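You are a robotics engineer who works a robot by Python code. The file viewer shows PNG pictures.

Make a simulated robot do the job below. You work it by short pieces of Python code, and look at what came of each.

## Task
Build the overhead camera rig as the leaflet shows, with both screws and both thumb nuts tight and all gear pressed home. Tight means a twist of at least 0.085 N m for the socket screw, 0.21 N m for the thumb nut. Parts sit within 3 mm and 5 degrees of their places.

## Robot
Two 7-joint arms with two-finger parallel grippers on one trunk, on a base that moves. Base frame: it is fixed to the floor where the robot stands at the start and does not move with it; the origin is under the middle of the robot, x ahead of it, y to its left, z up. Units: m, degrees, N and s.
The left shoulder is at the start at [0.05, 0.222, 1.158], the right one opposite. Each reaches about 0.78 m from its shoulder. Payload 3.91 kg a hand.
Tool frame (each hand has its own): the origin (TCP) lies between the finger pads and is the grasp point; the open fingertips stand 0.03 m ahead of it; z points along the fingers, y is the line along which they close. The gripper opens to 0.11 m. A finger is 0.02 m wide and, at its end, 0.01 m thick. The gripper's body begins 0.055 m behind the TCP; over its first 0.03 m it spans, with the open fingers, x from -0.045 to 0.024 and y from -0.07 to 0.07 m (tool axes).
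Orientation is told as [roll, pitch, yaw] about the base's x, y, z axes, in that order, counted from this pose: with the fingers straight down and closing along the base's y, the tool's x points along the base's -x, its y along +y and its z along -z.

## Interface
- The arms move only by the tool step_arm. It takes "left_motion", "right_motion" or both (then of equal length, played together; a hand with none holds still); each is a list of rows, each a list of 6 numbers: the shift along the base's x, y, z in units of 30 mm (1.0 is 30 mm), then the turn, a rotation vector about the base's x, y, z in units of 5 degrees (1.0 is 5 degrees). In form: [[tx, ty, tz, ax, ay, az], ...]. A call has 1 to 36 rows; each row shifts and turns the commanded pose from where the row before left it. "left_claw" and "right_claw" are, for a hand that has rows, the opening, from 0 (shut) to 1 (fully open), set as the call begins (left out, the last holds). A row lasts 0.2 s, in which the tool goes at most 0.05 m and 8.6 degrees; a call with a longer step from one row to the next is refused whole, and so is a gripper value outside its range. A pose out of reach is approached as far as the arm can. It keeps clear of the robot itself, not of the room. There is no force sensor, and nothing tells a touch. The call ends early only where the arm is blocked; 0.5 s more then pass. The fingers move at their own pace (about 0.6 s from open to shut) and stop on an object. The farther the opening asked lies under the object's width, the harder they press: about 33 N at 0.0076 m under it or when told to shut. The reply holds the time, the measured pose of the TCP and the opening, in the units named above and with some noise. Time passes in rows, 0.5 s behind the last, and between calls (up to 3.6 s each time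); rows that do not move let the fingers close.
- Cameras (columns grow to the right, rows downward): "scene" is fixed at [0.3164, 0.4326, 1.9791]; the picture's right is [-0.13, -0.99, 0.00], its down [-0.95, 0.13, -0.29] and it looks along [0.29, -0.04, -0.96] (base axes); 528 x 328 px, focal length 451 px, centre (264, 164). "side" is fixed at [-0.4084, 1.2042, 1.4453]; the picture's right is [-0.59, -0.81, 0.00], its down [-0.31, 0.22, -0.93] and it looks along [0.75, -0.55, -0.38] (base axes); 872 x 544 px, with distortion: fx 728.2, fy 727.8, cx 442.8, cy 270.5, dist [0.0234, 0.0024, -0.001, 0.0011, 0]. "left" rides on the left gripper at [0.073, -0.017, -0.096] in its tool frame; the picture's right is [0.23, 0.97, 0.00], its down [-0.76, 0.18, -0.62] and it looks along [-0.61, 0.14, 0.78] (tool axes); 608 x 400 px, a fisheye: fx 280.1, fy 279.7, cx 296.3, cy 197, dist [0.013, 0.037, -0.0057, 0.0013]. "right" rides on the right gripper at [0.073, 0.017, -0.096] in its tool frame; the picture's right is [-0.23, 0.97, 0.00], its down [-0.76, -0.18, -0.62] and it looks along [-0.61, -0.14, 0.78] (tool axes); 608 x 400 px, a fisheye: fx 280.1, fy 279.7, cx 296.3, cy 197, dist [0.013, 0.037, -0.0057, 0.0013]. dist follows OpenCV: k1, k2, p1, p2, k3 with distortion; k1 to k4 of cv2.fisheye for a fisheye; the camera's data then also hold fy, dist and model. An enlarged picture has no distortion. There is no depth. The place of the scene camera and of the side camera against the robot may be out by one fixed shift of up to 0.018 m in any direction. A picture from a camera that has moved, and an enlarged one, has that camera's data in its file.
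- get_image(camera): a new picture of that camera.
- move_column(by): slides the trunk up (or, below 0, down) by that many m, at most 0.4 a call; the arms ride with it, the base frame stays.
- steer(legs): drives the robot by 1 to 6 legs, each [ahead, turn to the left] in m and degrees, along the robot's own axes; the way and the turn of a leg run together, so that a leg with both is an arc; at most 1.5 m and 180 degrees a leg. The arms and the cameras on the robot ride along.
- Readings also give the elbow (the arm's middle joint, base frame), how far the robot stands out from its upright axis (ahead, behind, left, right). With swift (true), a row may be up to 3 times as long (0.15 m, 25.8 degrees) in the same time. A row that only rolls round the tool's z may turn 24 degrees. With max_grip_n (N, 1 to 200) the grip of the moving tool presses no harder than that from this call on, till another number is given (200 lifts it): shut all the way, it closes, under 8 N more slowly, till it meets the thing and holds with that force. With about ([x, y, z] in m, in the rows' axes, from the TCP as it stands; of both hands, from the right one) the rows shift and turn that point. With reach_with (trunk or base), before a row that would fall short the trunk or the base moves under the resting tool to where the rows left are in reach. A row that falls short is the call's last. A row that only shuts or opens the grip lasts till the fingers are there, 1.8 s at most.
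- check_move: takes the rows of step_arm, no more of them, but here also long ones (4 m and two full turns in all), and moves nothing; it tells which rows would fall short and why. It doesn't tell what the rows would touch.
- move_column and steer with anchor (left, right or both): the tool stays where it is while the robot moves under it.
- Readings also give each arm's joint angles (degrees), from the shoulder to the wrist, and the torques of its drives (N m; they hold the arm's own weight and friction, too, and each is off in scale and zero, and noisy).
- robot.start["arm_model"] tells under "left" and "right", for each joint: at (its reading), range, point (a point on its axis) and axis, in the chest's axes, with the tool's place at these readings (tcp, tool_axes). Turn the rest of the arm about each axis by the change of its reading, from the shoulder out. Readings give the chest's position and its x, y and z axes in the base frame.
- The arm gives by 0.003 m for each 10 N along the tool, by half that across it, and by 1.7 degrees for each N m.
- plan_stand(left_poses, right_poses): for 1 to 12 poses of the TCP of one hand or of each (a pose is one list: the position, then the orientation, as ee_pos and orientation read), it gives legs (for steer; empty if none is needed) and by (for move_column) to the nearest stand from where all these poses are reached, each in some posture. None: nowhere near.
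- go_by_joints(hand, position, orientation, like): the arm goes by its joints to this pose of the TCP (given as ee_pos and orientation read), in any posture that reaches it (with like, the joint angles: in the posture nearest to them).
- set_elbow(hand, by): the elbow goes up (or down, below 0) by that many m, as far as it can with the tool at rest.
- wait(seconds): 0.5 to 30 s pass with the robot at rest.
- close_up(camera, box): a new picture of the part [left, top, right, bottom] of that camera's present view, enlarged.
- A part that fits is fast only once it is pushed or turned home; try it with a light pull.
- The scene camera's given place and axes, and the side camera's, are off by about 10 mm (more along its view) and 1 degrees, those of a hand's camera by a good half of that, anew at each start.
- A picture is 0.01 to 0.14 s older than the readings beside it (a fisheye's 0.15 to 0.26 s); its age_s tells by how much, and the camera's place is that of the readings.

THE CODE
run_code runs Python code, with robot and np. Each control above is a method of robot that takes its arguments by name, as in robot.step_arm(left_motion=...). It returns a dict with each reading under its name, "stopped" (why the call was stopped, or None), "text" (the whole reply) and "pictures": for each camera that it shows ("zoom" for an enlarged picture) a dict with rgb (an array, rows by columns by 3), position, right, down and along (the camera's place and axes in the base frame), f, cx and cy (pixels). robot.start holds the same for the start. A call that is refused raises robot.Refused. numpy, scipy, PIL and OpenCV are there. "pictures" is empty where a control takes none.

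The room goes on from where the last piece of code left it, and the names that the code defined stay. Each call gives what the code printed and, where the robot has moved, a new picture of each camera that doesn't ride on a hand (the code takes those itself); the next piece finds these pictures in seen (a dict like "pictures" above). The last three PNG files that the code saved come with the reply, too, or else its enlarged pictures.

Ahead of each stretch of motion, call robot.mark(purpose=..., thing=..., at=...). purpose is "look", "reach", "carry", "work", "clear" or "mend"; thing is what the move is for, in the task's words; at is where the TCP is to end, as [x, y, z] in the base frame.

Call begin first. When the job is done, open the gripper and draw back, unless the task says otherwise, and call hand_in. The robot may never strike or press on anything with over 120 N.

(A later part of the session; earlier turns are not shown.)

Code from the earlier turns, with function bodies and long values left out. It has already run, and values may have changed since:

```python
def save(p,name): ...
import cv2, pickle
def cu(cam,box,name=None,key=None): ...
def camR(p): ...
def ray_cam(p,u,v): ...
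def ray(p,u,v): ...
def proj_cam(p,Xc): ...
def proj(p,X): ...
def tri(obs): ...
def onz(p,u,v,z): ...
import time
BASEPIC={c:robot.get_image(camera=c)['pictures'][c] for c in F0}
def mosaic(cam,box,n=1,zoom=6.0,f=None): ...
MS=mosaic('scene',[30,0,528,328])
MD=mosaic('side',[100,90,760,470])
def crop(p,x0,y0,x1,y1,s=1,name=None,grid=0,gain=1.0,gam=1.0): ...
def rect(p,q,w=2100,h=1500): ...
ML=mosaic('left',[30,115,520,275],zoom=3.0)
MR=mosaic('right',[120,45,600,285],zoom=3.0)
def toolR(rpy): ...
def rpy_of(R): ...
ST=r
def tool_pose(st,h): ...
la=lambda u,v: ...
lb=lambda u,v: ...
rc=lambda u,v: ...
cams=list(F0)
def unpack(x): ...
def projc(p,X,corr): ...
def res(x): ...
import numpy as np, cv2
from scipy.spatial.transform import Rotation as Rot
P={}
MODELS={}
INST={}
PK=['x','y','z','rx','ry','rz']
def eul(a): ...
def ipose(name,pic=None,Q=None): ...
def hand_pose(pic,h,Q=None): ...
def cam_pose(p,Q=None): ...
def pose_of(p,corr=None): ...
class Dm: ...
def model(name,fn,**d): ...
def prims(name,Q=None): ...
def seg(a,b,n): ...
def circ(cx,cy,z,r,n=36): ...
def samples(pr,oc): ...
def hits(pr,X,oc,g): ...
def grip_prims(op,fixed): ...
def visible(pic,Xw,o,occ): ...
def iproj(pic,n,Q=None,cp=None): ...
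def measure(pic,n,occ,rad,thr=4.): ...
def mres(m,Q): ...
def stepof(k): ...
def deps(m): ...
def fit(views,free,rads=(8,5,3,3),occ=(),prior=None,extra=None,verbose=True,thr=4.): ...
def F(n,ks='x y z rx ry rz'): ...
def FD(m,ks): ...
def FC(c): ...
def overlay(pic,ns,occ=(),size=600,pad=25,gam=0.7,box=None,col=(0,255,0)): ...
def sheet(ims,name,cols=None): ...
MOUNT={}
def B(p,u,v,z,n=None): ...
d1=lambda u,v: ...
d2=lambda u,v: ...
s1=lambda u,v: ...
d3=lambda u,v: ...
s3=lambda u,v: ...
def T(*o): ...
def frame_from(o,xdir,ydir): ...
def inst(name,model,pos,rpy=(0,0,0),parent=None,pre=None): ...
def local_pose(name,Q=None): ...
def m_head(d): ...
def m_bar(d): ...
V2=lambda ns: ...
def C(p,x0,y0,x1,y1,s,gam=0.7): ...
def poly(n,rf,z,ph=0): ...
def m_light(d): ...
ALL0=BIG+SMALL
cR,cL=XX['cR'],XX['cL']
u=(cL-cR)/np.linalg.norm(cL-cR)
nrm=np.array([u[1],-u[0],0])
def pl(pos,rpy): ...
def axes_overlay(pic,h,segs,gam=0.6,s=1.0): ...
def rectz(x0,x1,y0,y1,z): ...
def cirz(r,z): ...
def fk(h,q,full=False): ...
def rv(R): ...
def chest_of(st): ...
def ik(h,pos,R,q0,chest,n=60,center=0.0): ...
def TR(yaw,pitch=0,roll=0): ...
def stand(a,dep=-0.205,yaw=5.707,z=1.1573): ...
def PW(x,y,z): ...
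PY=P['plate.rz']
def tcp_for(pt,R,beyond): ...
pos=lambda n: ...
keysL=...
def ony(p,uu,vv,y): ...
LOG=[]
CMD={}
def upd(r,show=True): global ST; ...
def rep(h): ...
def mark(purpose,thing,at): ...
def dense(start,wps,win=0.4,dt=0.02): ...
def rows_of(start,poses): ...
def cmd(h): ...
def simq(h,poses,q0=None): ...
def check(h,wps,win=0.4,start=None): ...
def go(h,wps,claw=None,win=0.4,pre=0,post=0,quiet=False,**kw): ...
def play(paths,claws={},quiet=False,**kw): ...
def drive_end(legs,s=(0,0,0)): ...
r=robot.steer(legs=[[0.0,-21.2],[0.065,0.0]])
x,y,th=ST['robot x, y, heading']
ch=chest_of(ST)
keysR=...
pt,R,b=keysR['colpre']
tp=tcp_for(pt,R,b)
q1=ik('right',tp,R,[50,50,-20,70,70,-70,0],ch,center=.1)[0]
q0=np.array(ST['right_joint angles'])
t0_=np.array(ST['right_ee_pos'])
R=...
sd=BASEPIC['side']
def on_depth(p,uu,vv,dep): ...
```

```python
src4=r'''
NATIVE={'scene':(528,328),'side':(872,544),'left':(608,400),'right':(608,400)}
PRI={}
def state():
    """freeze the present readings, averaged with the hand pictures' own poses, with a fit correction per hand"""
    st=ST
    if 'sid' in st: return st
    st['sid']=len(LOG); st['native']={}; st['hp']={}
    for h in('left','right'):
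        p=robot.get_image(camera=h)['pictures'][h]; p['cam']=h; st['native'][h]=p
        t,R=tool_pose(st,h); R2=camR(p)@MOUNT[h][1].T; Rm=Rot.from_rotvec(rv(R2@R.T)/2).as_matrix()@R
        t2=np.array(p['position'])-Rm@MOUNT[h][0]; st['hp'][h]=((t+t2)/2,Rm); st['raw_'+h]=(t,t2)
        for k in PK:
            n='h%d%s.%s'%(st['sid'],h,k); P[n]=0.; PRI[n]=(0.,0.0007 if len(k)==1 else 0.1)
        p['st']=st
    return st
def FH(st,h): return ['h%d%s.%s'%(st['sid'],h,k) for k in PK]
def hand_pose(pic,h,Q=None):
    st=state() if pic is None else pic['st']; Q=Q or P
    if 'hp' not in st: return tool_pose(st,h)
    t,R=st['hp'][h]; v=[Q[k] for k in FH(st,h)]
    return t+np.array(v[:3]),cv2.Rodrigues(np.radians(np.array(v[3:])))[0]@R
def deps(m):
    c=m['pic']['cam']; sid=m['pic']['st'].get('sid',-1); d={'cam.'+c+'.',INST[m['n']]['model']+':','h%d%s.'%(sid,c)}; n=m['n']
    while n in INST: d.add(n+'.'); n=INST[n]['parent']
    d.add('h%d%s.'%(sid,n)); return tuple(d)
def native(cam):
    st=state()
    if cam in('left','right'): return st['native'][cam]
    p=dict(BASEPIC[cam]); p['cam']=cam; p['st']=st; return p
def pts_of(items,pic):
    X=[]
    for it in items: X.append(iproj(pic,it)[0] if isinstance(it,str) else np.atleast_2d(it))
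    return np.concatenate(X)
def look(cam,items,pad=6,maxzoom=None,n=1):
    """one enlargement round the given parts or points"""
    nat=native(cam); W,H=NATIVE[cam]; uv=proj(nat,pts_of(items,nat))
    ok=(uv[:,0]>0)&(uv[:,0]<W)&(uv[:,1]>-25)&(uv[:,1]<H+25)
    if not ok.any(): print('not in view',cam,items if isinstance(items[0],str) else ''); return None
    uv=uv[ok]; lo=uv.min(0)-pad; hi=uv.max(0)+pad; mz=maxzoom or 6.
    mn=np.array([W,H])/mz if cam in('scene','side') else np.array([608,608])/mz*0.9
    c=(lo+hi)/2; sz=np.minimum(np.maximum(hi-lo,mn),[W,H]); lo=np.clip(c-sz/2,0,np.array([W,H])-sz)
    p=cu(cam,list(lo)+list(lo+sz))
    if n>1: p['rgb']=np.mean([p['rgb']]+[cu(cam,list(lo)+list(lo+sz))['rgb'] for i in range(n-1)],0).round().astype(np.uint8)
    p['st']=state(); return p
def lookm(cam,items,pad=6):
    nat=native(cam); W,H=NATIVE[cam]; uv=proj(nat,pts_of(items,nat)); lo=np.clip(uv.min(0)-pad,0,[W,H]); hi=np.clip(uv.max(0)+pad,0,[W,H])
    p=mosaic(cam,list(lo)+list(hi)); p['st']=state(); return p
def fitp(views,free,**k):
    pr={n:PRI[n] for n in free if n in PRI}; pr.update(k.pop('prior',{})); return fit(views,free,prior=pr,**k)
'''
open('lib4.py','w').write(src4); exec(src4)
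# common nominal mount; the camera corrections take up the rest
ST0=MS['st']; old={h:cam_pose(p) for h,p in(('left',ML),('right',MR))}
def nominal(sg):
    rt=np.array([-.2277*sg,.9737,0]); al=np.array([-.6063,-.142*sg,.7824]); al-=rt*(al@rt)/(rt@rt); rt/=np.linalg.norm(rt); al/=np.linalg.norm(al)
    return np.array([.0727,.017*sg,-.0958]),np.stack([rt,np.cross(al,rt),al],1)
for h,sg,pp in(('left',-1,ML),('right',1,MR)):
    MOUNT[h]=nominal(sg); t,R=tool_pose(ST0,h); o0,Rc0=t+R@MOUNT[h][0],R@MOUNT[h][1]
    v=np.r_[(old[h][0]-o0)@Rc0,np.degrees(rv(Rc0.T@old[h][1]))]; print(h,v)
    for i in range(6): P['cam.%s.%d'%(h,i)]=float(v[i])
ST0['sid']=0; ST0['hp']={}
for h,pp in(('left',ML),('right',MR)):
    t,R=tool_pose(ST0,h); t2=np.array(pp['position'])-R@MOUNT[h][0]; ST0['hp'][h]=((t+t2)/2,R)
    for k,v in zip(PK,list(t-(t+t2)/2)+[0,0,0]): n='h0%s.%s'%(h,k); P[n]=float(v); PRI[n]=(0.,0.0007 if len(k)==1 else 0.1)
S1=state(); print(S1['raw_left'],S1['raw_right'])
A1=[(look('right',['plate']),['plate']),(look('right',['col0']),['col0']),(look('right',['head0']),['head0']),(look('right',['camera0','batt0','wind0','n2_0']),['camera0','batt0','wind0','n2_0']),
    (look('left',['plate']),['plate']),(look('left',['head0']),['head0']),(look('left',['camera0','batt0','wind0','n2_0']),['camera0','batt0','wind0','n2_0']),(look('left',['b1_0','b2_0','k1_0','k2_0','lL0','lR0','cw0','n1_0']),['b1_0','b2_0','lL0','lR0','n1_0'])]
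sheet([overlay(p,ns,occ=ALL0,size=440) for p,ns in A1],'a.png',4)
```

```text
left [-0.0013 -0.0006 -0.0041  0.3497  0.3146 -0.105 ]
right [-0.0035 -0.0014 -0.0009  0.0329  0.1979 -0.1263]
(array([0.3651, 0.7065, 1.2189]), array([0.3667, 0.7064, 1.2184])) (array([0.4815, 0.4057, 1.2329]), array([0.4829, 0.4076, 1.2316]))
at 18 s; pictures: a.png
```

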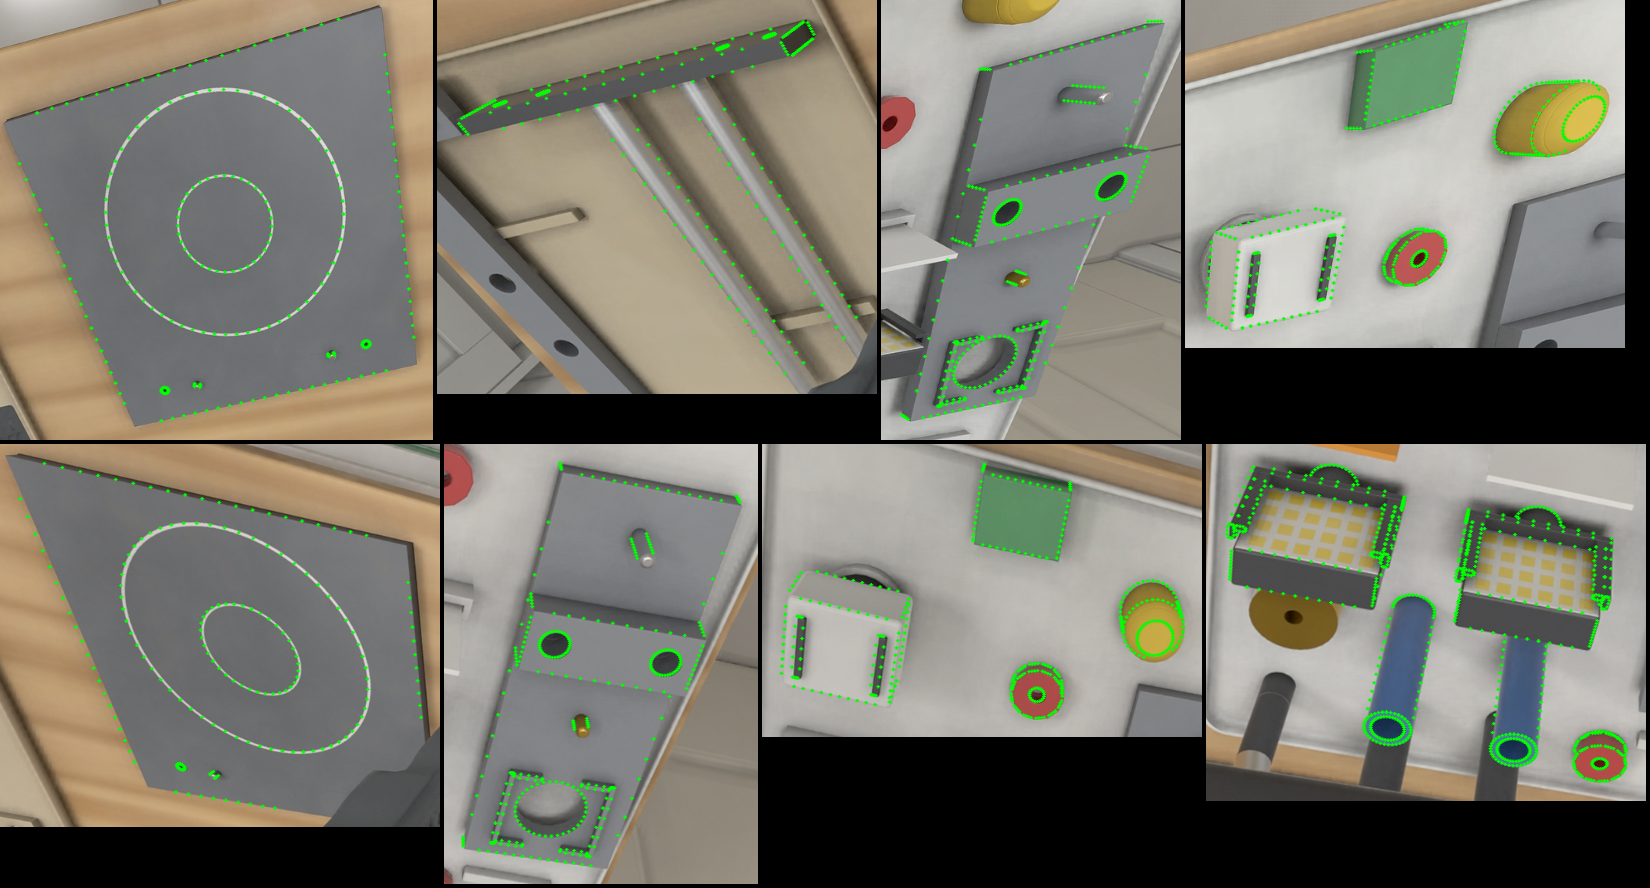

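```python
def m_fing(d):
    pr=[]
    for s in(1,-1):
        y=s*(.055+d.dy)
        pr+=[('line',(-d.w*.8,y,d.zt),(d.w*.8,y,d.zt),12),('line',(-d.w,y,d.zt-.001),(-d.w-d.tp,y,-.03),16),('line',(d.w,y,d.zt-.001),(d.w+d.tp,y,-.03),16)]
    return pr
model('fing',m_fing,dy=-.0003,w=.0094,zt=.03,tp=.0005)
inst('fL','fing',(0,0,0),parent='left'); inst('fR','fing',(0,0,0),parent='right')
AF=[]
for h,n in(('left','fL'),('right','fR')):
    t,R=hand_pose(None,h)
    for s in(1,-1):
        p=look(h,[np.array([[x,s*y,z] for x in(-.012,.012) for y in(.055,.066) for z in(.032,-.03)])@R.T+t],n=3); p['nogrip']=True; AF.append((p,[n]))
sheet([overlay(p,ns,size=700,gam=0.4,pad=60) for p,ns in AF],'a.png',2)
```

```text
at 18 s; pictures: a.png
```

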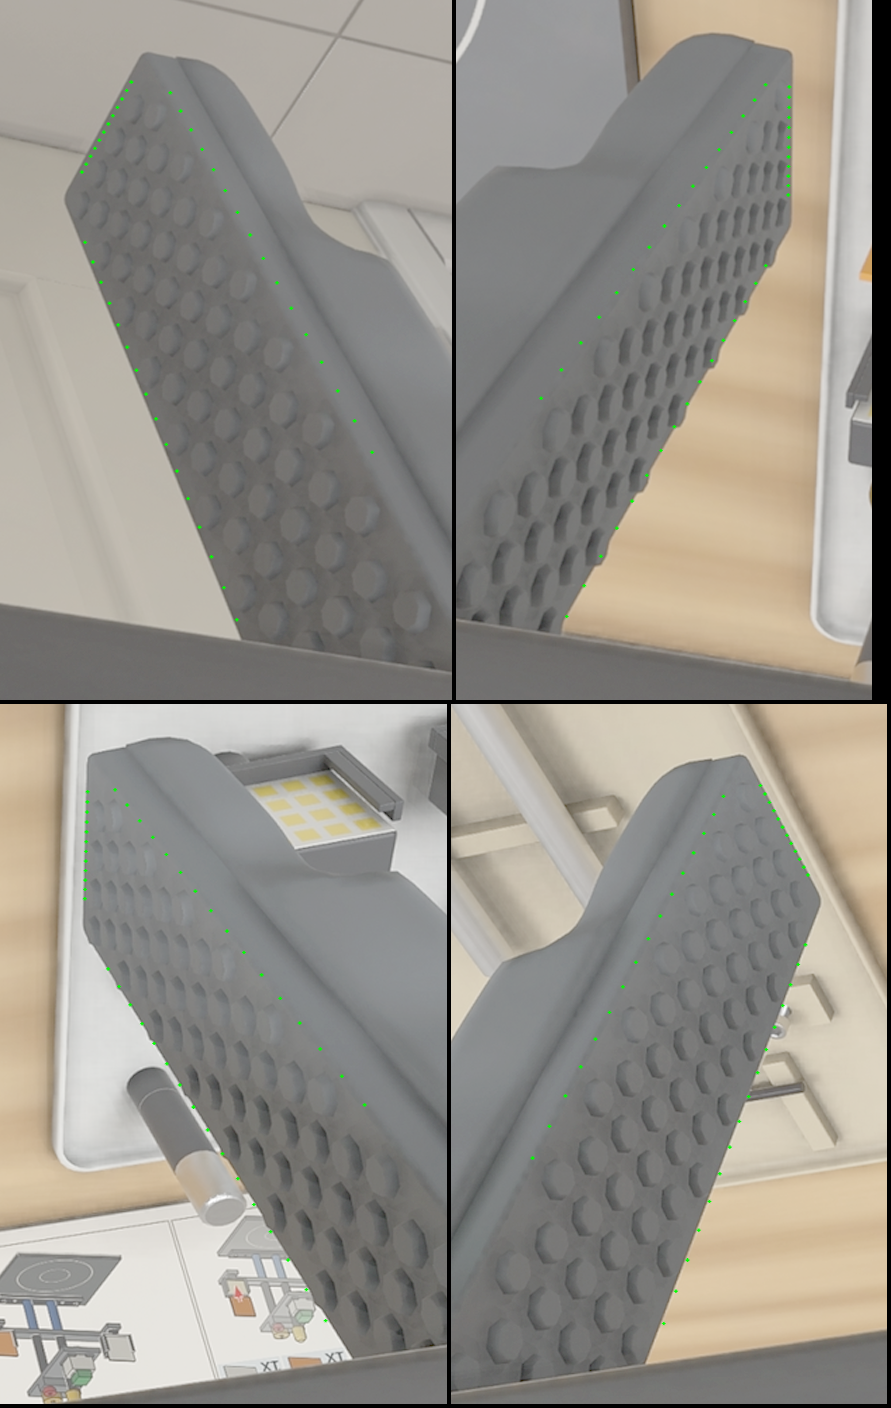

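```python
def m_fing(d):
    pr=[]
    for s in(1,-1):
        y=s*(.055+d.dy)
        pr+=[('line',(-d.w*.8,y,d.zt),(d.w*.8,y,d.zt),8),('line',(-d.w,y,d.zt-.001),(-d.w-d.tp,y,-.03),10),('line',(d.w-.0003,y+s*.0008,d.zt-.0002),(d.w-.0003,y+s*.0025,d.zt-.0002),4)]
    return pr
MODELS['fing']=m_fing
for p,_ in AF: p['w']=0.3; p['rs']=2
P.update({'plate:L':.13,'plate:px':.1,'plate:hy':.09,'plate:py':.06,'plate:cx':-.025,'col:s':.03,'col:py':.06,'col:hy':.09,'col:l':.105,'col:w':.018,'col:T':.01,'col:r':.0075,'head:s':.03,'bar:s':.03,'bar:l':.16,'blue:H':.085,'black:H':.11,'head:x0':-.165,'head:x1':.085,'head:H':.032,'head:lx':-.125,'head:mx':-.056,'head:wx':.06,'bar:px':-.046,'bar:py':.144,'screw:L':.016,'screw:h':.006,'screw:sr':.003})
for p,_ in A1: p['w']=0.7
ML['w']=MR['w']=0.7
V0=[(MS,ALL0),(MD,ALL0),(ML,['plate','batt0','wind0']),(MR,['plate','col0','bar0'])]
UPR=['b1_0','b2_0','k1_0','k2_0','mic0','cw0','wind0','s1_0','s2_0']; UPY=['lL0','lR0','camera0','batt0','n1_0','n2_0']
free=sum([FC(c) for c in cams],[])+FH(ST0,'left')+FH(ST0,'right')+FH(S1,'left')+FH(S1,'right')+F('plate','x y z rz')+F('head0')+F('col0')+F('bar0')+sum([F(n,'x y z') for n in UPR],[])+sum([F(n,'x y z rz') for n in UPY],[])+F('white0','x y z ry rz')+F('orange0','x y z ry rz')+FD('fing','dy w tp')
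for c in cams:
    for i in range(6): PRI['cam.%s.%d'%(c,i)]=(0.,((.015 if i<3 else 1.) if c in('scene','side') else (.005 if i<3 else .6)))
PRI['fing:dy']=(.0003,.0004); PRI['fing:w']=(.01,.0005); PRI['fing:tp']=(0,.0005)
def level(Q): 
    z=[Q[n+'.z'] for n in UPR+UPY]; return [(v-np.mean(z))/.0002 for v in z]
t0=time.time(); ms=fitp(V0+A1+AF,free,rads=(4,3,2),occ=ALL0,extra=level); print(time.time()-t0)
```

```text
cam.scene.0=13.85(0.54) cam.scene.1=7.09(0.66) cam.scene.2=4.09(0.94) cam.scene.3=-0.06(0.03) cam.scene.4=0.10(0.03) cam.scene.5=-0.36(0.06) cam.side.0=4.46(1.37) cam.side.1=0.30(0.76) cam.side.2=6.10(0.76) cam.side.3=-0.51(0.01) cam.side.4=-0.29(0.06) cam.side.5=0.15(0.03) cam.left.0=-1.11(0.25) cam.left.1=0.04(0.29) cam.left.2=-6.21(0.93) cam.left.3=0.42(0.08) cam.left.4=0.27(0.08) cam.left.5=-0.11(0.07) cam.right.0=-3.54(0.24) cam.right.1=-0.67(0.27) cam.right.2=-2.02(0.91) cam.right.3=0.16(0.08) cam.right.4=0.23(0.08) cam.right.5=-0.17(0.07) h0left.x=-0.08(0.49) h0left.y=0.19(0.51) h0left.z=0.56(0.50) h0left.rx=0.08(0.07) h0left.ry=0.04(0.08) h0left.rz=-0.02(0.07) h0right.x=-0.04(0.55) h0right.y=-0.14(0.44) h0right.z=0.23(0.45) h0right.rx=0.02(0.07) h0right.ry=0.02(0.08) h0right.rz=-0.01(0.07) h3left.x=-0.18(0.52) h3left.y=0.28(0.42) h3left.z=-0.34(0.43) h3left.rx=-0.04(0.07) h3left.ry=-0.03(0.08) h3left.rz=0.01(0.07) h3right.x=0.31(0.42) h3right.y=-0.27(0.41) h3right.z=-0.44(0.41) h3right.rx=-0.01(0.07) h3right.ry=-0.01(0.08) h3right.rz=0.02(0.07) plate.x=584.18(0.60) plate.y=387.04(0.44) plate.z=829.62(0.86) plate.rz=8.09(0.07) head0.x=567.65(0.79) head0.y=857.96(0.44) head0.z=825.75(0.86) head0.rx=0.15(0.04) head0.ry=2.86(0.02) head0.rz=-171.35(0.07) col0.x=533.39(0.72) col0.y=38.67(0.42) col0.z=839.78(0.86) col0.rx=-0.05(0.04) col0.ry=0.11(0.03) col0.rz=6.27(0.07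) bar0.x=692.44(0.85) bar0.y=-129.69(0.52) bar0.z=827.44(0.87) bar0.rx=-2.14(0.02) bar0.ry=-0.13(0.09) bar0.rz=-83.53(0.07) b1_0.x=724.87(0.73) b1_0.y=770.10(0.53) b1_0.z=821.55(0.86) b2_0.x=730.83(0.70) b2_0.y=710.40(0.54) b2_0.z=821.59(0.86) k1_0.x=794.56(0.74) k1_0.y=777.13(0.59) k1_0.z=821.65(0.86) k2_0.x=800.51(0.70) k2_0.y=717.35(0.59) k2_0.z=821.69(0.86) mic0.x=806.89(0.67) mic0.y=652.62(0.60) mic0.z=821.65(0.86) cw0.x=733.80(0.67) cw0.y=652.68(0.54) cw0.z=821.60(0.87) wind0.x=449.21(0.74) wind0.y=789.45(0.40) wind0.z=821.61(0.86) s1_0.x=828.81(0.67) s1_0.y=143.83(0.63) s1_0.z=821.55(0.87) s2_0.x=833.62(0.70) s2_0.y=100.04(0.63) s2_0.z=821.53(0.87) lL0.x=655.69(0.72) lL0.y=755.20(0.48) lL0.z=821.54(0.86) lL0.rz=5.66(0.11) lR0.x=665.67(0.67) lR0.y=655.58(0.49) lR0.z=821.52(0.86) lR0.rz=5.74(0.11) camera0.x=501.32(0.65) camera0.y=639.17(0.40) camera0.z=821.42(0.86) camera0.rz=5.82(0.14) batt0.x=421.89(0.69) batt0.y=705.95(0.39) batt0.z=821.37(0.86) batt0.rz=98.42(0.18) n1_0.x=793.79(0.78) n1_0.y=834.52(0.59) n1_0.z=821.49(0.87) n1_0.rz=-4.67(1.22) n2_0.x=512.41(0.72) n2_0.y=745.63(0.41) n2_0.z=821.67(0.86) n2_0.rz=-3.32(0.99) white0.x=582.03(0.75) white0.y=747.84(0.44) white0.z=835.67(0.86) white0.ry=3.42(0.29) white0.rz=5.71(0.19) orange0.x=592.15(0.71) orange0.y=648.12(0.45) orange0.z=835.63(0.86) orange0.ry=3.33(0.31) orange0.rz=5.89(0.21) fing:dy=0.10(0.33) fing:w=9.80(0.14) fing:tp=0.07(0.34)
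   scene/plate n=224/224 mad=0.17 scene/head0 n=325/353 mad=0.18 scene/col0 n=214/263 mad=0.09 scene/bar0 n=245/250 mad=0.18 scene/b1_0 n=115/116 mad=0.18 scene/b2_0 n=114/117 mad=0.12 scene/k1_0 n=116/116 mad=0.10 scene/k2_0 n=116/116 mad=0.13 scene/lL0 n=186/207 mad=0.38 scene/lR0 n=174/202 mad=0.40 scene/white0 n=53/55 mad=0.15 scene/orange0 n=55/55 mad=0.17 scene/camera0 n=103/115 mad=0.33 scene/batt0 n=55/55 mad=0.29 scene/wind0 n=90/116 mad=0.26 scene/mic0 n=110/110 mad=0.15 scene/cw0 n=87/87 mad=0.07 scene/n1_0 n=93/94 mad=0.19 scene/n2_0 n=96/96 mad=0.25 scene/s1_0 n=76/80 mad=0.28 scene/s2_0 n=72/80 mad=0.20 side/plate n=209/224 mad=0.66 side/head0 n=285/350 mad=0.19 side/col0 n=240/255 mad=0.11 side/bar0 n=218/243 mad=0.22 side/b1_0 n=102/102 mad=0.34 side/b2_0 n=85/86 mad=0.28 side/k1_0 n=116/116 mad=0.25 side/k2_0 n=100/100 mad=0.30 side/lL0 n=169/184 mad=0.40 side/lR0 n=164/169 mad=0.31 side/white0 n=54/55 mad=0.22 side/orange0 n=55/55 mad=0.19 side/camera0 n=117/122 mad=0.38 side/batt0 n=52/55 mad=0.21 side/wind0 n=83/104 mad=0.27 side/mic0 n=105/110 mad=0.19 side/cw0 n=25/26 mad=0.11 side/n1_0 n=111/113 mad=0.41 side/n2_0 n=95/96 mad=0.28 side/s1_0 n=71/88 mad=0.61 side/s2_0 n=76/88 mad=0.50 left/plate n=150/150 mad=0.08 left/batt0 n=54/55 mad=0.15 left/wind0 n=84/106 mad=0.12 right/plate n=149/150 mad=0.15 right/col0 n=224/224 mad=0.09 right/bar0 n=169/174 mad=0.12 right/plate n=224/224 mad=0.06 right/col0 n=206/238 mad=0.07 right/head0 n=292/353 mad=0.08 right/camera0 n=98/115 mad=0.22 right/batt0 n=55/55 mad=0.19 right/wind0 n=81/105 mad=0.17 right/n2_0 n=99/99 mad=0.15 left/plate n=181/181 mad=0.27 left/head0 n=289/353 mad=0.14 left/camera0 n=101/115 mad=0.37 left/batt0 n=53/53 mad=0.24 left/wind0 n=83/110 mad=0.12 left/n2_0 n=91/95 mad=0.13 left/b1_0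 n=94/96 mad=0.26 left/b2_0 n=114/116 mad=0.26 left/lL0 n=178/223 mad=0.26 left/lR0 n=171/216 mad=0.29 left/n1_0 n=107/107 mad=0.29 left/fL n=22/22 mad=0.07 left/fL n=22/22 mad=0.10 right/fR n=22/22 mad=0.06 right/fR n=22/22 mad=0.04
15.509504318237305
at 18 s; pictures: none, as the robot has not moved
```

```python
model('plate',lambda d:[('box',-d.L,d.L,-d.L,d.L,-d.T,0,'t',20),('ring',d.cx,0,d.zr,d.r1,60),('ring',d.cx,0,d.zr,d.r2,36),('circ',d.px,d.hy,0,d.hr,16),('circ',d.px,-d.hy,0,d.hr,16),
   ('cyl',d.px,d.py,d.pr,0,d.ph,'s',4),('cyl',d.px,-d.py,d.pr,0,d.ph,'s',4)],zr=0.0)
P['plate:ph']=.006;P['plate:pr']=.003
fit([(p,['plate']) for p,ns in V0+A1 if 'plate' in ns],F('plate','x y z rz')+FD('plate','zr cx r1 r2 hr pr'),rads=(4,3))
ZT=float(np.mean([P[n+'.z'] for n in UPR+UPY])); PY=P['plate.rz']
def savestate(): pickle.dump((P,INST,PRI,MOUNT,CMD),open('state.pkl','wb'))
tc,Rc=ipose('col0'); Gc=tc+Rc@np.array([0,0,.088]); Rg=TR(P['col0.rz'],-20); tg=tcp_for(Gc,Rg,.020); tpre=tg+[0,0,.085]
q1=ik('right',tpre,Rg,[50,50,-20,70,70,-70,0],chest_of(ST),center=.1)[0]; print(tg,q1,rpy_of(Rg))
mark('reach','column',tg)
try:
    r=robot.go_by_joints(hand='right',position=[float(v) for v in tpre],orientation=[float(v) for v in rpy_of(Rg)],like=[float(v) for v in q1]); upd(r); CMD['right']=(tpre,Rg); rep('right')
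except robot.Refused as e: print('refused',e)
```

```text
plate.x=584.26(0.05) plate.y=387.07(0.03) plate.z=829.40(0.04) plate.rz=8.06(0.02) plate:zr=0.60(0.06) plate:cx=-25.23(0.06) plate:r1=89.23(0.04) plate:r2=35.51(0.04) plate:hr=3.13(0.06) plate:pr=2.83(0.08)
   scene/plate n=224/224 mad=0.12 side/plate n=224/224 mad=0.12 left/plate n=150/150 mad=0.09 right/plate n=150/150 mad=0.14 right/plate n=224/224 mad=0.08 left/plate n=181/181 mad=0.10
[0.6277 0.049  0.8584] [  59.7657   48.4297  -60.6909   76.1115   77.7279 -109.0295   24.126 ] [ 0.     20.      6.2698]
t=24.2 right [0.6278, 0.0487, 0.9435] [0.2, 20.1, 6.4] op=0.1096 q=[59.2, 48.5, -59.7, 76.6, 77.5, -109.5, 24.3] tq=[11.34, 4.17, 4.96, 1.64, 0.11, -0.29, 0.03] chest=[0.147, 0.3365, 1.2234]
   meas-cmd mm [ 0.14 -0.33  0.09] deg [0.18 0.12 0.06]
at 24 s; pictures: scene, side
```

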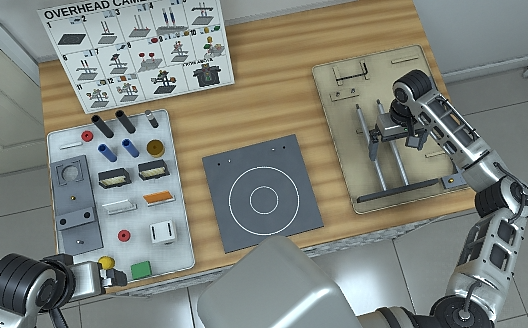

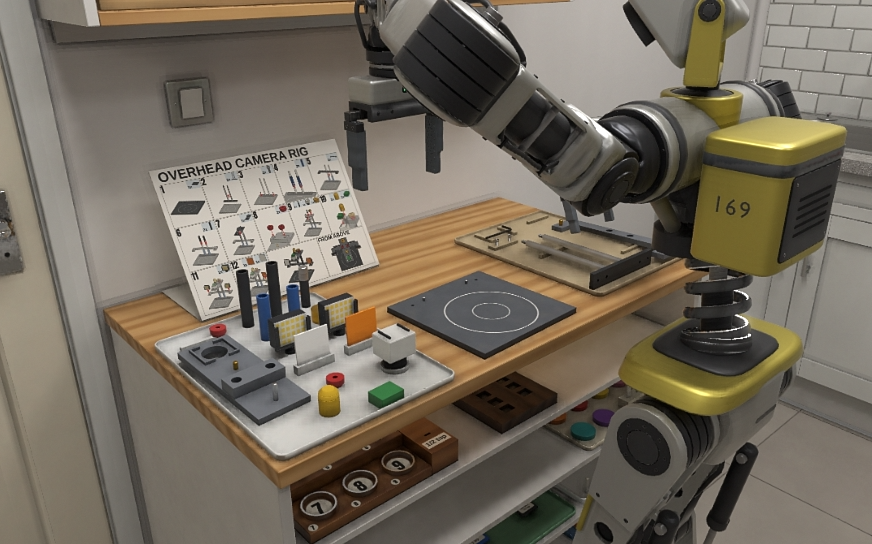

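```python
S2=state(); print(S2['raw_right'],CMD['right'][0])
A2=[(look('right',['col0']),['col0']),(look('right',['bar0']),['bar0']),(look('right',['plate']),['plate'])]
A2=[a for a in A2 if a[0] is not None]
fitp(A2,FH(S2,'right'),rads=(8,5,3,2),occ=ALL0)
sheet([overlay(p,ns,occ=ALL0,size=500) for p,ns in A2]+[S2['native']['right']['rgb']],'a.png',2)
t,R=hand_pose(None,'right'); print('hand-cmd',(t-CMD['right'][0])*1000,np.degrees(rv(R@CMD['right'][1].T)))
```

```text
(array([0.6278, 0.0487, 0.9435]), array([0.6279, 0.0498, 0.9436])) [0.6277 0.049  0.9434]
h4right.x=0.39(0.11) h4right.y=-0.13(0.08) h4right.z=0.07(0.07) h4right.rx=-0.00(0.02) h4right.ry=-0.01(0.05) h4right.rz=-0.22(0.01)
   right/col0 n=202/206 mad=0.09 right/bar0 n=122/124 mad=0.12 right/plate n=139/139 mad=0.10
hand-cmd [0.5741 0.0796 0.19  ] [ 0.174  -0.0014 -0.1576]
at 24 s; pictures: a.png
```

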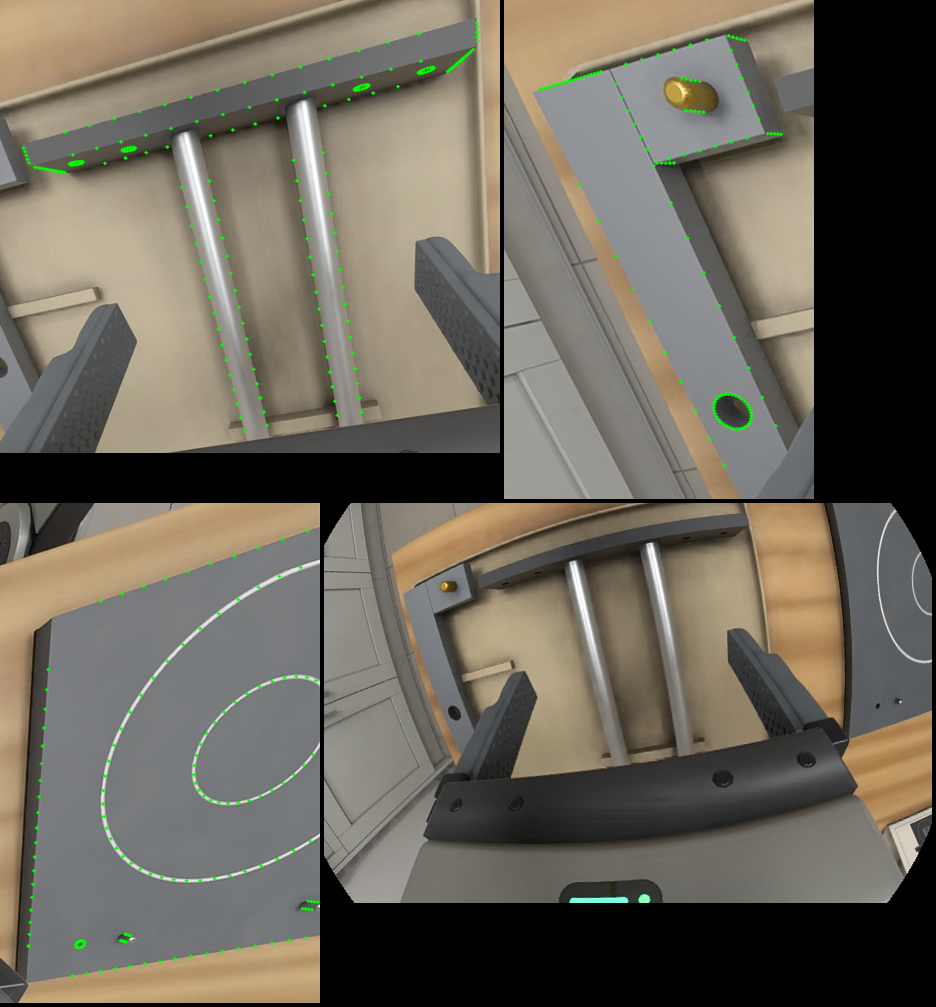

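```python
go('right',[(tg+[0,0,.02],Rg,.12),(tg,Rg,.06)],claw=.096)
go('right',[],claw=0.0,post=3)
Sg=state(); t,R=hand_pose(None,'right')
def hold(name,src,h,pic=None):
    t,R=hand_pose(pic,h); tp,Rp=ipose(src,pic); inst(name,INST[src]['model'],(tp-t)@R,(0,0,0),parent=h,pre=R.T@Rp)
hold('colH','col0','right'); print(local_pose('colH'))
p=look('right',['colH']); fitp([(p,['colH'])],F('colH'),rads=(10,6,3,2))
sheet([overlay(p,['colH'],size=600),Sg['native']['right']['rgb']],'a.png')
```

```text
t=26.0 right [0.6281, 0.0488, 0.8583] [0.0, 20.0, 6.3] op=0.0959 q=[55.2, 44.9, -66.8, 67.8, 75.6, -97.5, 20.1] tq=[11.5, 4.48, 4.46, 1.71, 0.15, -0.29, -0.03] chest=[0.1486, 0.335, 1.2218]
   meas-cmd mm [ 0.44 -0.23 -0.11] deg [-0.   -0.    0.03]
t=27.0 right [0.6281, 0.049, 0.8583] [0.0, 20.0, 6.3] op=0.0744 q=[55.2, 44.9, -66.8, 67.8, 75.7, -97.4, 20.1] tq=[11.77, 4.14, 4.38, 1.46, 0.14, -0.42, -0.02] chest=[0.1486, 0.335, 1.2218]
   meas-cmd mm [ 0.44 -0.03 -0.11] deg [-0.   -0.    0.03]
(array([ 0.0833, -0.0002,  0.0496]), array([[-0.3402, -0.001 , -0.9404],
       [-0.0018,  1.    , -0.0004],
       [ 0.9403,  0.0016, -0.3402]]))
colH.x=83.39(0.05) colH.y=-0.23(0.07) colH.z=49.75(0.16) colH.rx=0.06(0.11) colH.ry=0.20(0.20) colH.rz=-0.06(0.03)
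   right/colH n=164/171 mad=0.07
at 27 s; pictures: scene, side, a.png
```

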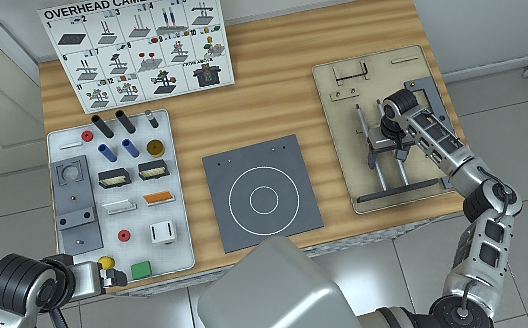

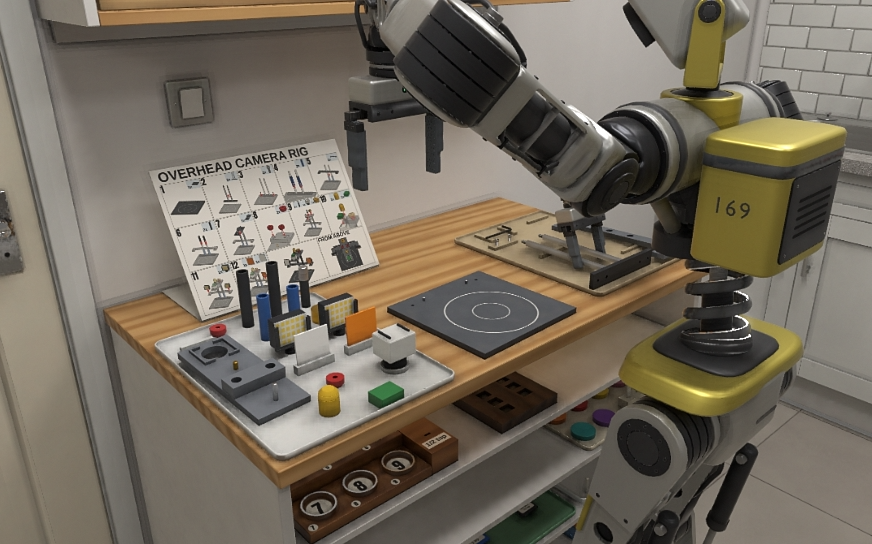

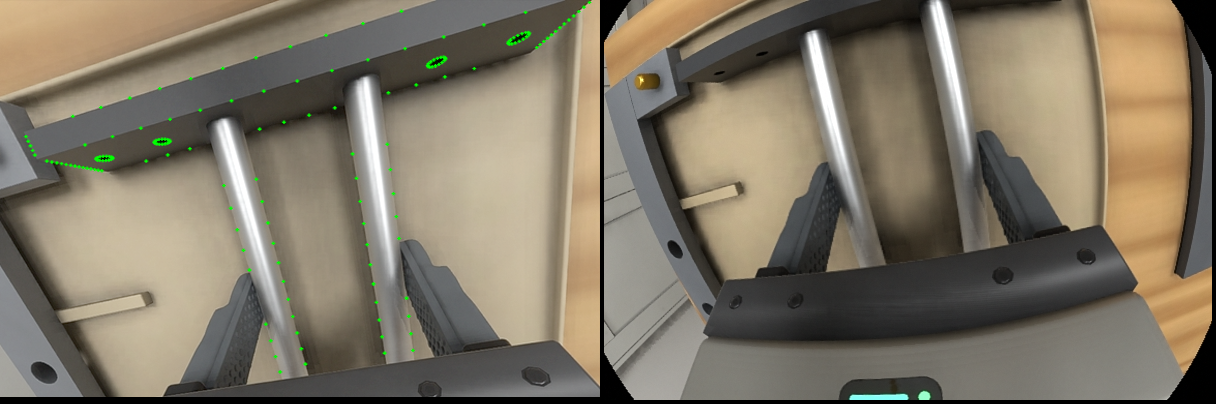

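```python
def tool_for(name,to,Ro):
    tl,Rl=local_pose(name); R=Ro@Rl.T; return np.array(to)-R@tl,R
RP=ipose('plate')[1]
th,Rh=tool_for('colH',PW(.1,0,.016),RP); tf,_=tool_for('colH',PW(.1,0,0),RP); print(th,rpy_of(Rh))
t0_,R0_=cmd('right')
wps=[(t0_+[0,0,.05],R0_,.1),(np.array([.635,.2,.985]),TR(7,25),.16,32),(th+[0,0,.03],Rh,.16,32),(th,Rh,.06)]
check('right',wps)
```

```text
[0.6647 0.3986 0.9407] [  0.1565 -70.3127   8.0569]
22 rows; every row is in reach
    0 [ 56.  45. -67.  69.  76. -98.  21.] err 0.0000 elbow [ 0.433 -0.056  1.102]
    4 [ 58.  50. -64.  85.  76. -99.  30.] err 0.0000 elbow [ 0.425 -0.075  1.121]
    8 [ 57.  51. -63. 108.  61. -89.  50.] err 0.0000 elbow [ 0.422 -0.078  1.121]
    12 [ 56.  40. -69. 117.  32. -85.  68.] err 0.0000 elbow [ 0.445 -0.034  1.094]
    16 [ 53.  22. -80. 107.  -5. -82.  81.] err 0.0000 elbow [0.46  0.052 1.053]
    20 [ 50.  15. -85.  95. -20. -78.  89.] err 0.0000 elbow [0.453 0.088 1.034]
    21 [ 50.  15. -86.  95. -20. -77.  89.] err 0.0000 elbow [0.452 0.088 1.033]
at 27 s; pictures: scene, side
```

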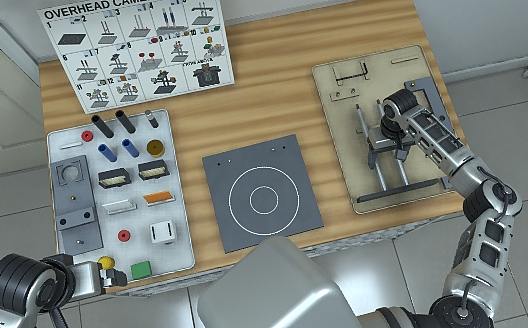

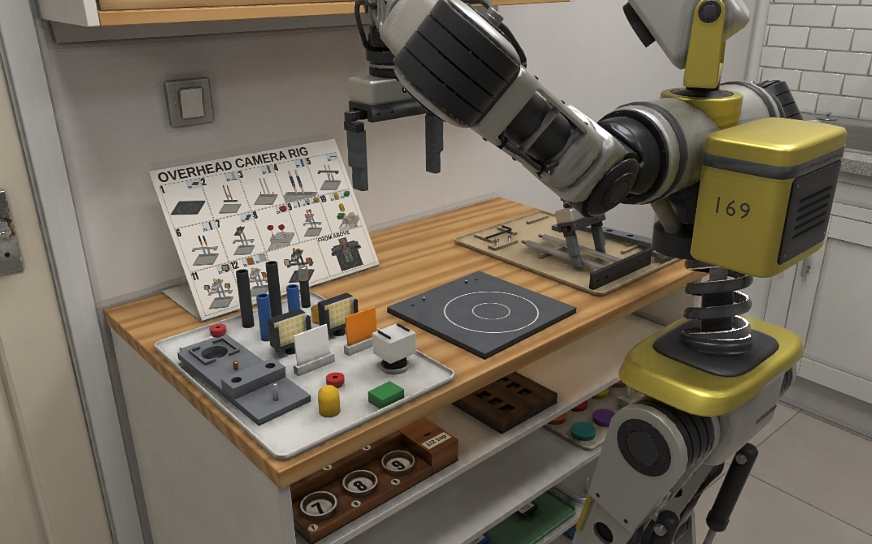

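```python
mark('carry','column',tf)
go('right',wps)
S3=state()
def world_copy(name,src,pic=None):
    t,R=ipose(src,pic); inst(name,INST[src]['model'],t,(0,0,0),pre=R)
def rel(n,ref,pic=None):
    t,R=ipose(n,pic); t0,R0_=ipose(ref,pic); return (t-t0)@R0_*1000,np.degrees(rv(R0_.T@R))
foot=lambda: np.array([PW(x,y,z) for x in(.07,.13) for y in(-.125,.125) for z in(0,.04)])
pd_=lookm('side',['colH',foot()]); ps_=lookm('scene',['colH',foot()]); ph_=look('right',[foot()])
sheet([overlay(pd_,['colH','plate'],size=700),overlay(ps_,['colH','plate'],size=700),overlay(ph_,['colH','plate'],size=700),S3['native']['right']['rgb']],'a.png',2)
```

```text
t=31.9 right [0.6642, 0.3993, 0.9401] [0.3, -70.1, 8.1] op=0.0744 q=[49.0, 15.2, -84.8, 95.3, -20.1, -77.1, 88.1] tq=[12.18, -1.67, 5.61, 4.19, -1.6, -0.13, 0.0] chest=[0.1489, 0.3351, 1.2218]
   meas-cmd mm [-0.49  0.74 -0.58] deg [0.02 0.22 0.18]
at 32 s; pictures: scene, side, a.png
```

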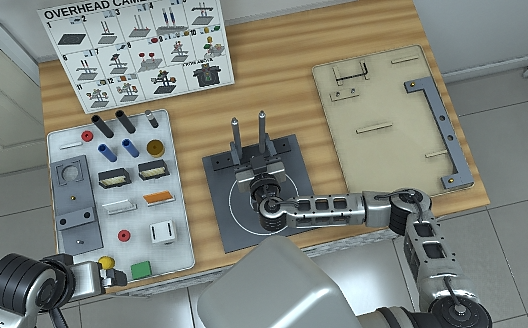

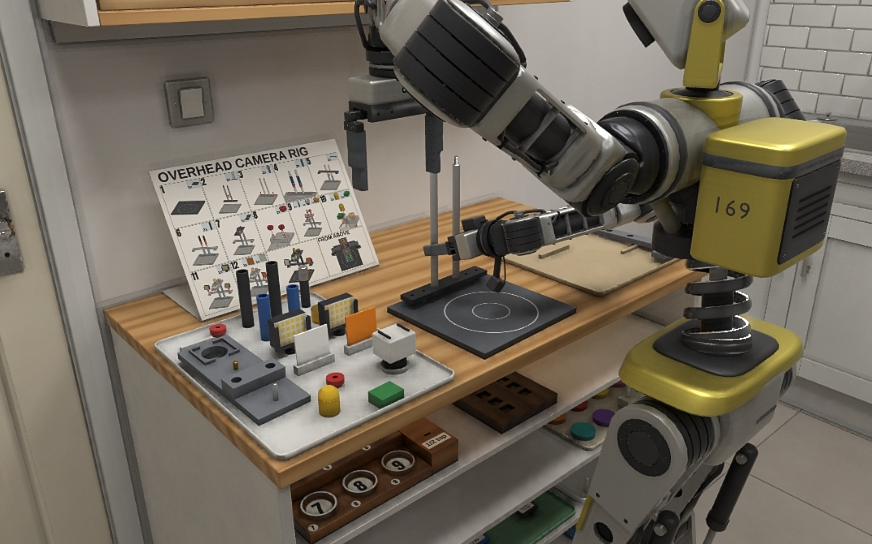

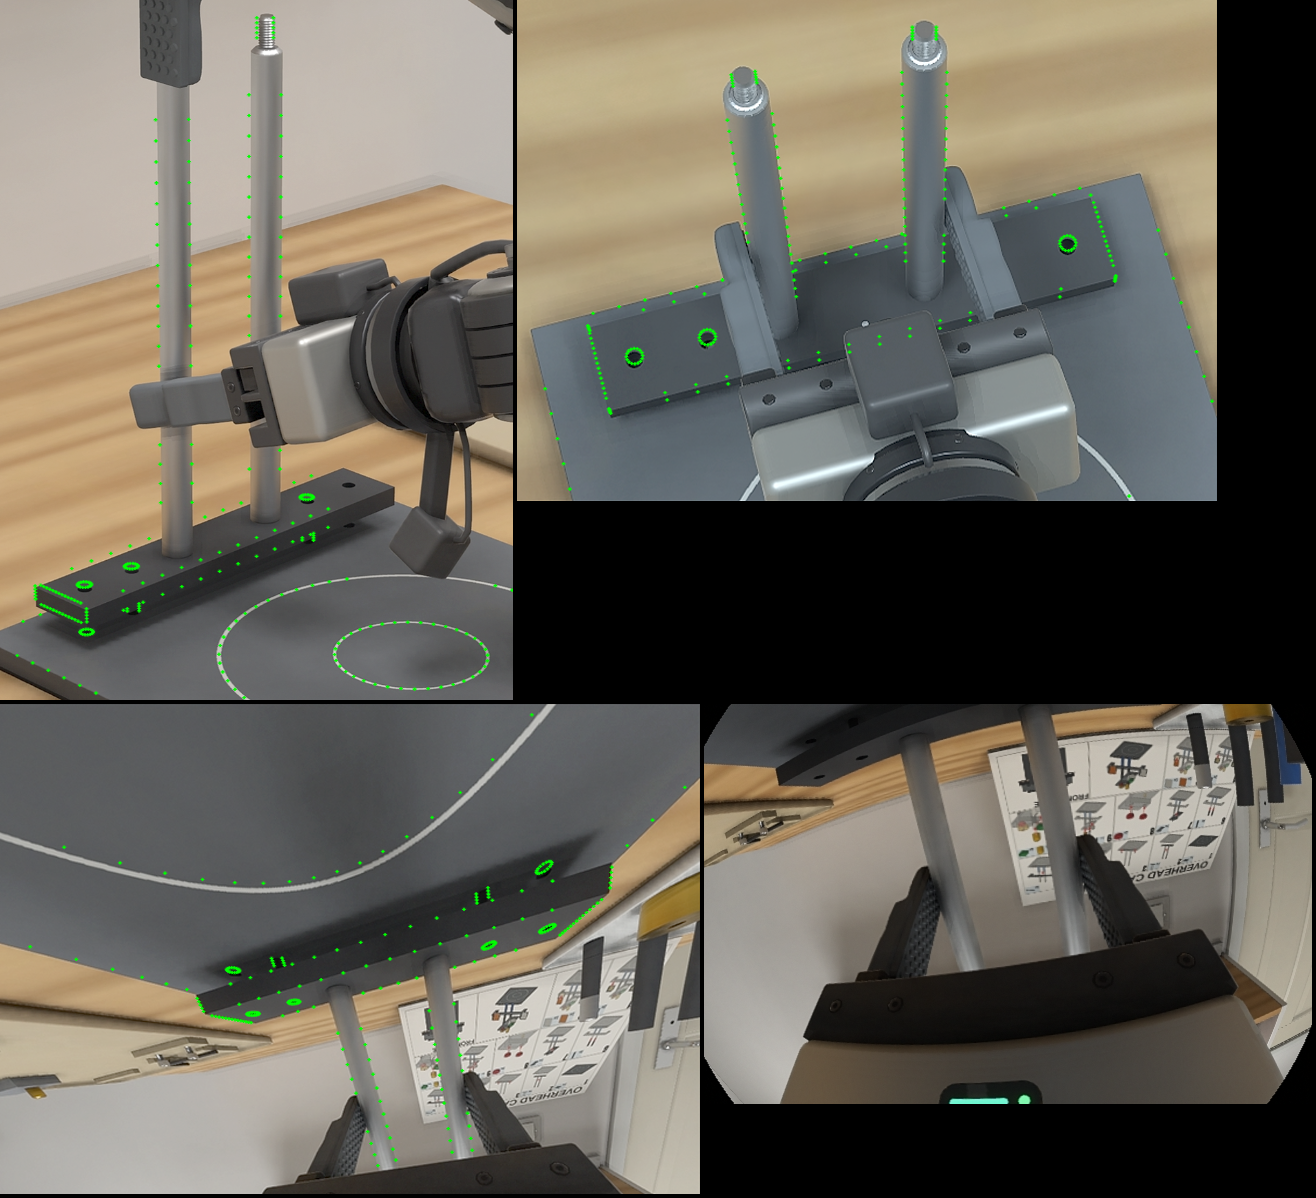

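```python
def grip_prims(op,fixed):
    h=op/2
    pr=[('box',-.0105,.0105,h,h+.011,-.055,.03),('box',-.0105,.0105,-h-.011,-h,-.055,.03),('box',-.0105,.0105,h,h+.016,-.055,.0),('box',-.0105,.0105,-h-.016,-h,-.055,.0),
        ('box',-.023,.0235,-.058,.058,-.10,-.054)]
    if fixed: pr+=[('cyl',0,0,.04,-.23,-.10),('box',.06,.102,-.04,.04,-.125,-.085),('box',.03,.07,-.025,.025,-.13,-.11),('box',-.046,0,-.017,.017,-.098,-.055)]
    return pr
A3=[(pd_,['colH']),(ps_,['colH']),(ph_,['colH','plate'])]
fitp(A3,FH(S3,'right')+F('colH'),rads=(6,4,3,2),occ=['plate']); print(rel('colH','plate'))
t,R=hand_pose(None,'right'); print('hand-cmd',(t-CMD['right'][0])*1000,np.degrees(rv(R@CMD['right'][1].T)))
world_copy('colW','colH'); fitp([(pd_,['colW']),(ps_,['colW'])],F('colW'),rads=(3,2),occ=['plate']); print(rel('colW','plate'))
sheet([overlay(pd_,['colH','plate'],size=700,box=[0,pd_['rgb'].shape[0]*.6,pd_['rgb'].shape[1],pd_['rgb'].shape[0]]),overlay(ph_,['colH','plate'],size=800,box=[120,100,560,340])],'a.png',2)
```

```text
h7right.x=-0.58(0.18) h7right.y=0.21(0.14) h7right.z=-1.87(0.08) h7right.rx=-0.04(0.04) h7right.ry=0.08(0.08) h7right.rz=0.02(0.07) colH.x=83.48(0.05) colH.y=-0.09(0.09) colH.z=49.71(0.15) colH.rx=0.11(0.08) colH.ry=-0.07(0.09) colH.rz=-0.03(0.03)
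   side/colH n=200/225 mad=0.15 scene/colH n=173/207 mad=0.21 right/colH n=159/179 mad=0.17 right/plate n=68/69 mad=0.30
(array([98.8161,  1.6742, 13.1674]), array([0.049 , 0.0103, 0.1162]))
hand-cmd [-0.8335  1.2944 -2.6754] [0.0061 0.2815 0.1779]
colW.x=681.83(0.07) colW.y=402.61(0.05) colW.z=842.55(0.05) colW.rx=0.00(0.02) colW.ry=0.01(0.04) colW.rz=0.00(0.04)
   side/colW n=200/225 mad=0.17 scene/colW n=174/208 mad=0.20
(array([98.7832,  1.6932, 13.1473]), array([0.0537, 0.0168, 0.1165]))
at 32 s; pictures: a.png
```

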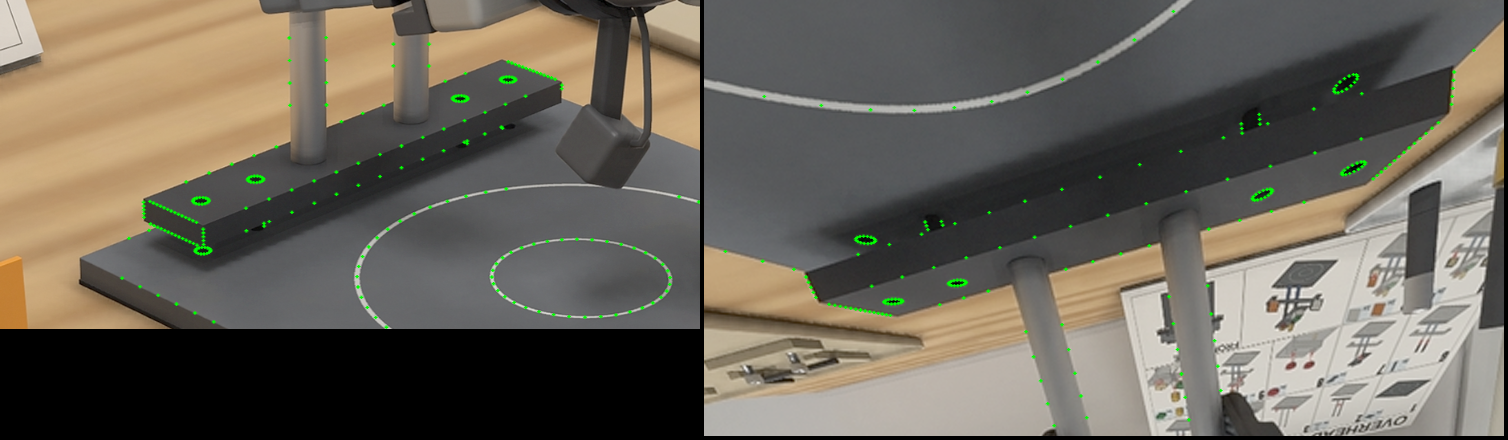

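```python
def servo(h,n,to,Ro,rot=True):
    """command that brings held part n from its measured pose to (to,Ro)"""
    t,R=ipose(n); tc,Rc=cmd(h); th,Rh=hand_pose(None,h)
    dR=Ro@R.T if rot else np.eye(3)
    return tc+(np.array(to)+dR@(th-t))-th, dR@Rc
t1,R1=servo('right','colH',PW(.1,0,.009),RP)
go('right',[(t1,R1,.02)])
S4=state()
pd_=look('side',[foot()]); ps_=lookm('scene',['colH',foot()]); ph_=look('right',[foot()])
A4=[(pd_,['colH']),(ps_,['colH']),(ph_,['colH','plate'])]
fitp(A4,FH(S4,'right'),rads=(8,4,3,2),occ=['plate'],prior={k:(0,.003) for k in FH(S4,'right')[:3]}); print(rel('colH','plate'))
```

```text
t=33.4 right [0.6663, 0.3983, 0.9371] [-0.2, -70.2, 8.2] op=0.0744 q=[49.2, 15.1, -85.5, 94.2, -20.3, -76.9, 89.1] tq=[12.65, -2.0, 5.5, 4.04, -1.44, 0.09, -0.01] chest=[0.1475, 0.3379, 1.2231]
   meas-cmd mm [0.24 1.11 0.59] deg [-0.09  0.11 -0.08]
h8right.x=-1.16(0.12) h8right.y=0.24(0.04) h8right.z=-2.49(0.05) h8right.rx=-0.03(0.02) h8right.ry=-0.05(0.07) h8right.rz=-0.03(0.04)
   side/colH n=154/168 mad=0.13 scene/colH n=172/207 mad=0.19 right/colH n=163/179 mad=0.24 right/plate n=46/48 mad=0.30
(array([100.5105,  -0.3006,   8.9376]), array([-0.1483, -0.2085, -0.2842]))
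at 33 s; pictures: scene, side, 241_zoom.png, 242_zoom.png, 243_zoom.png
```

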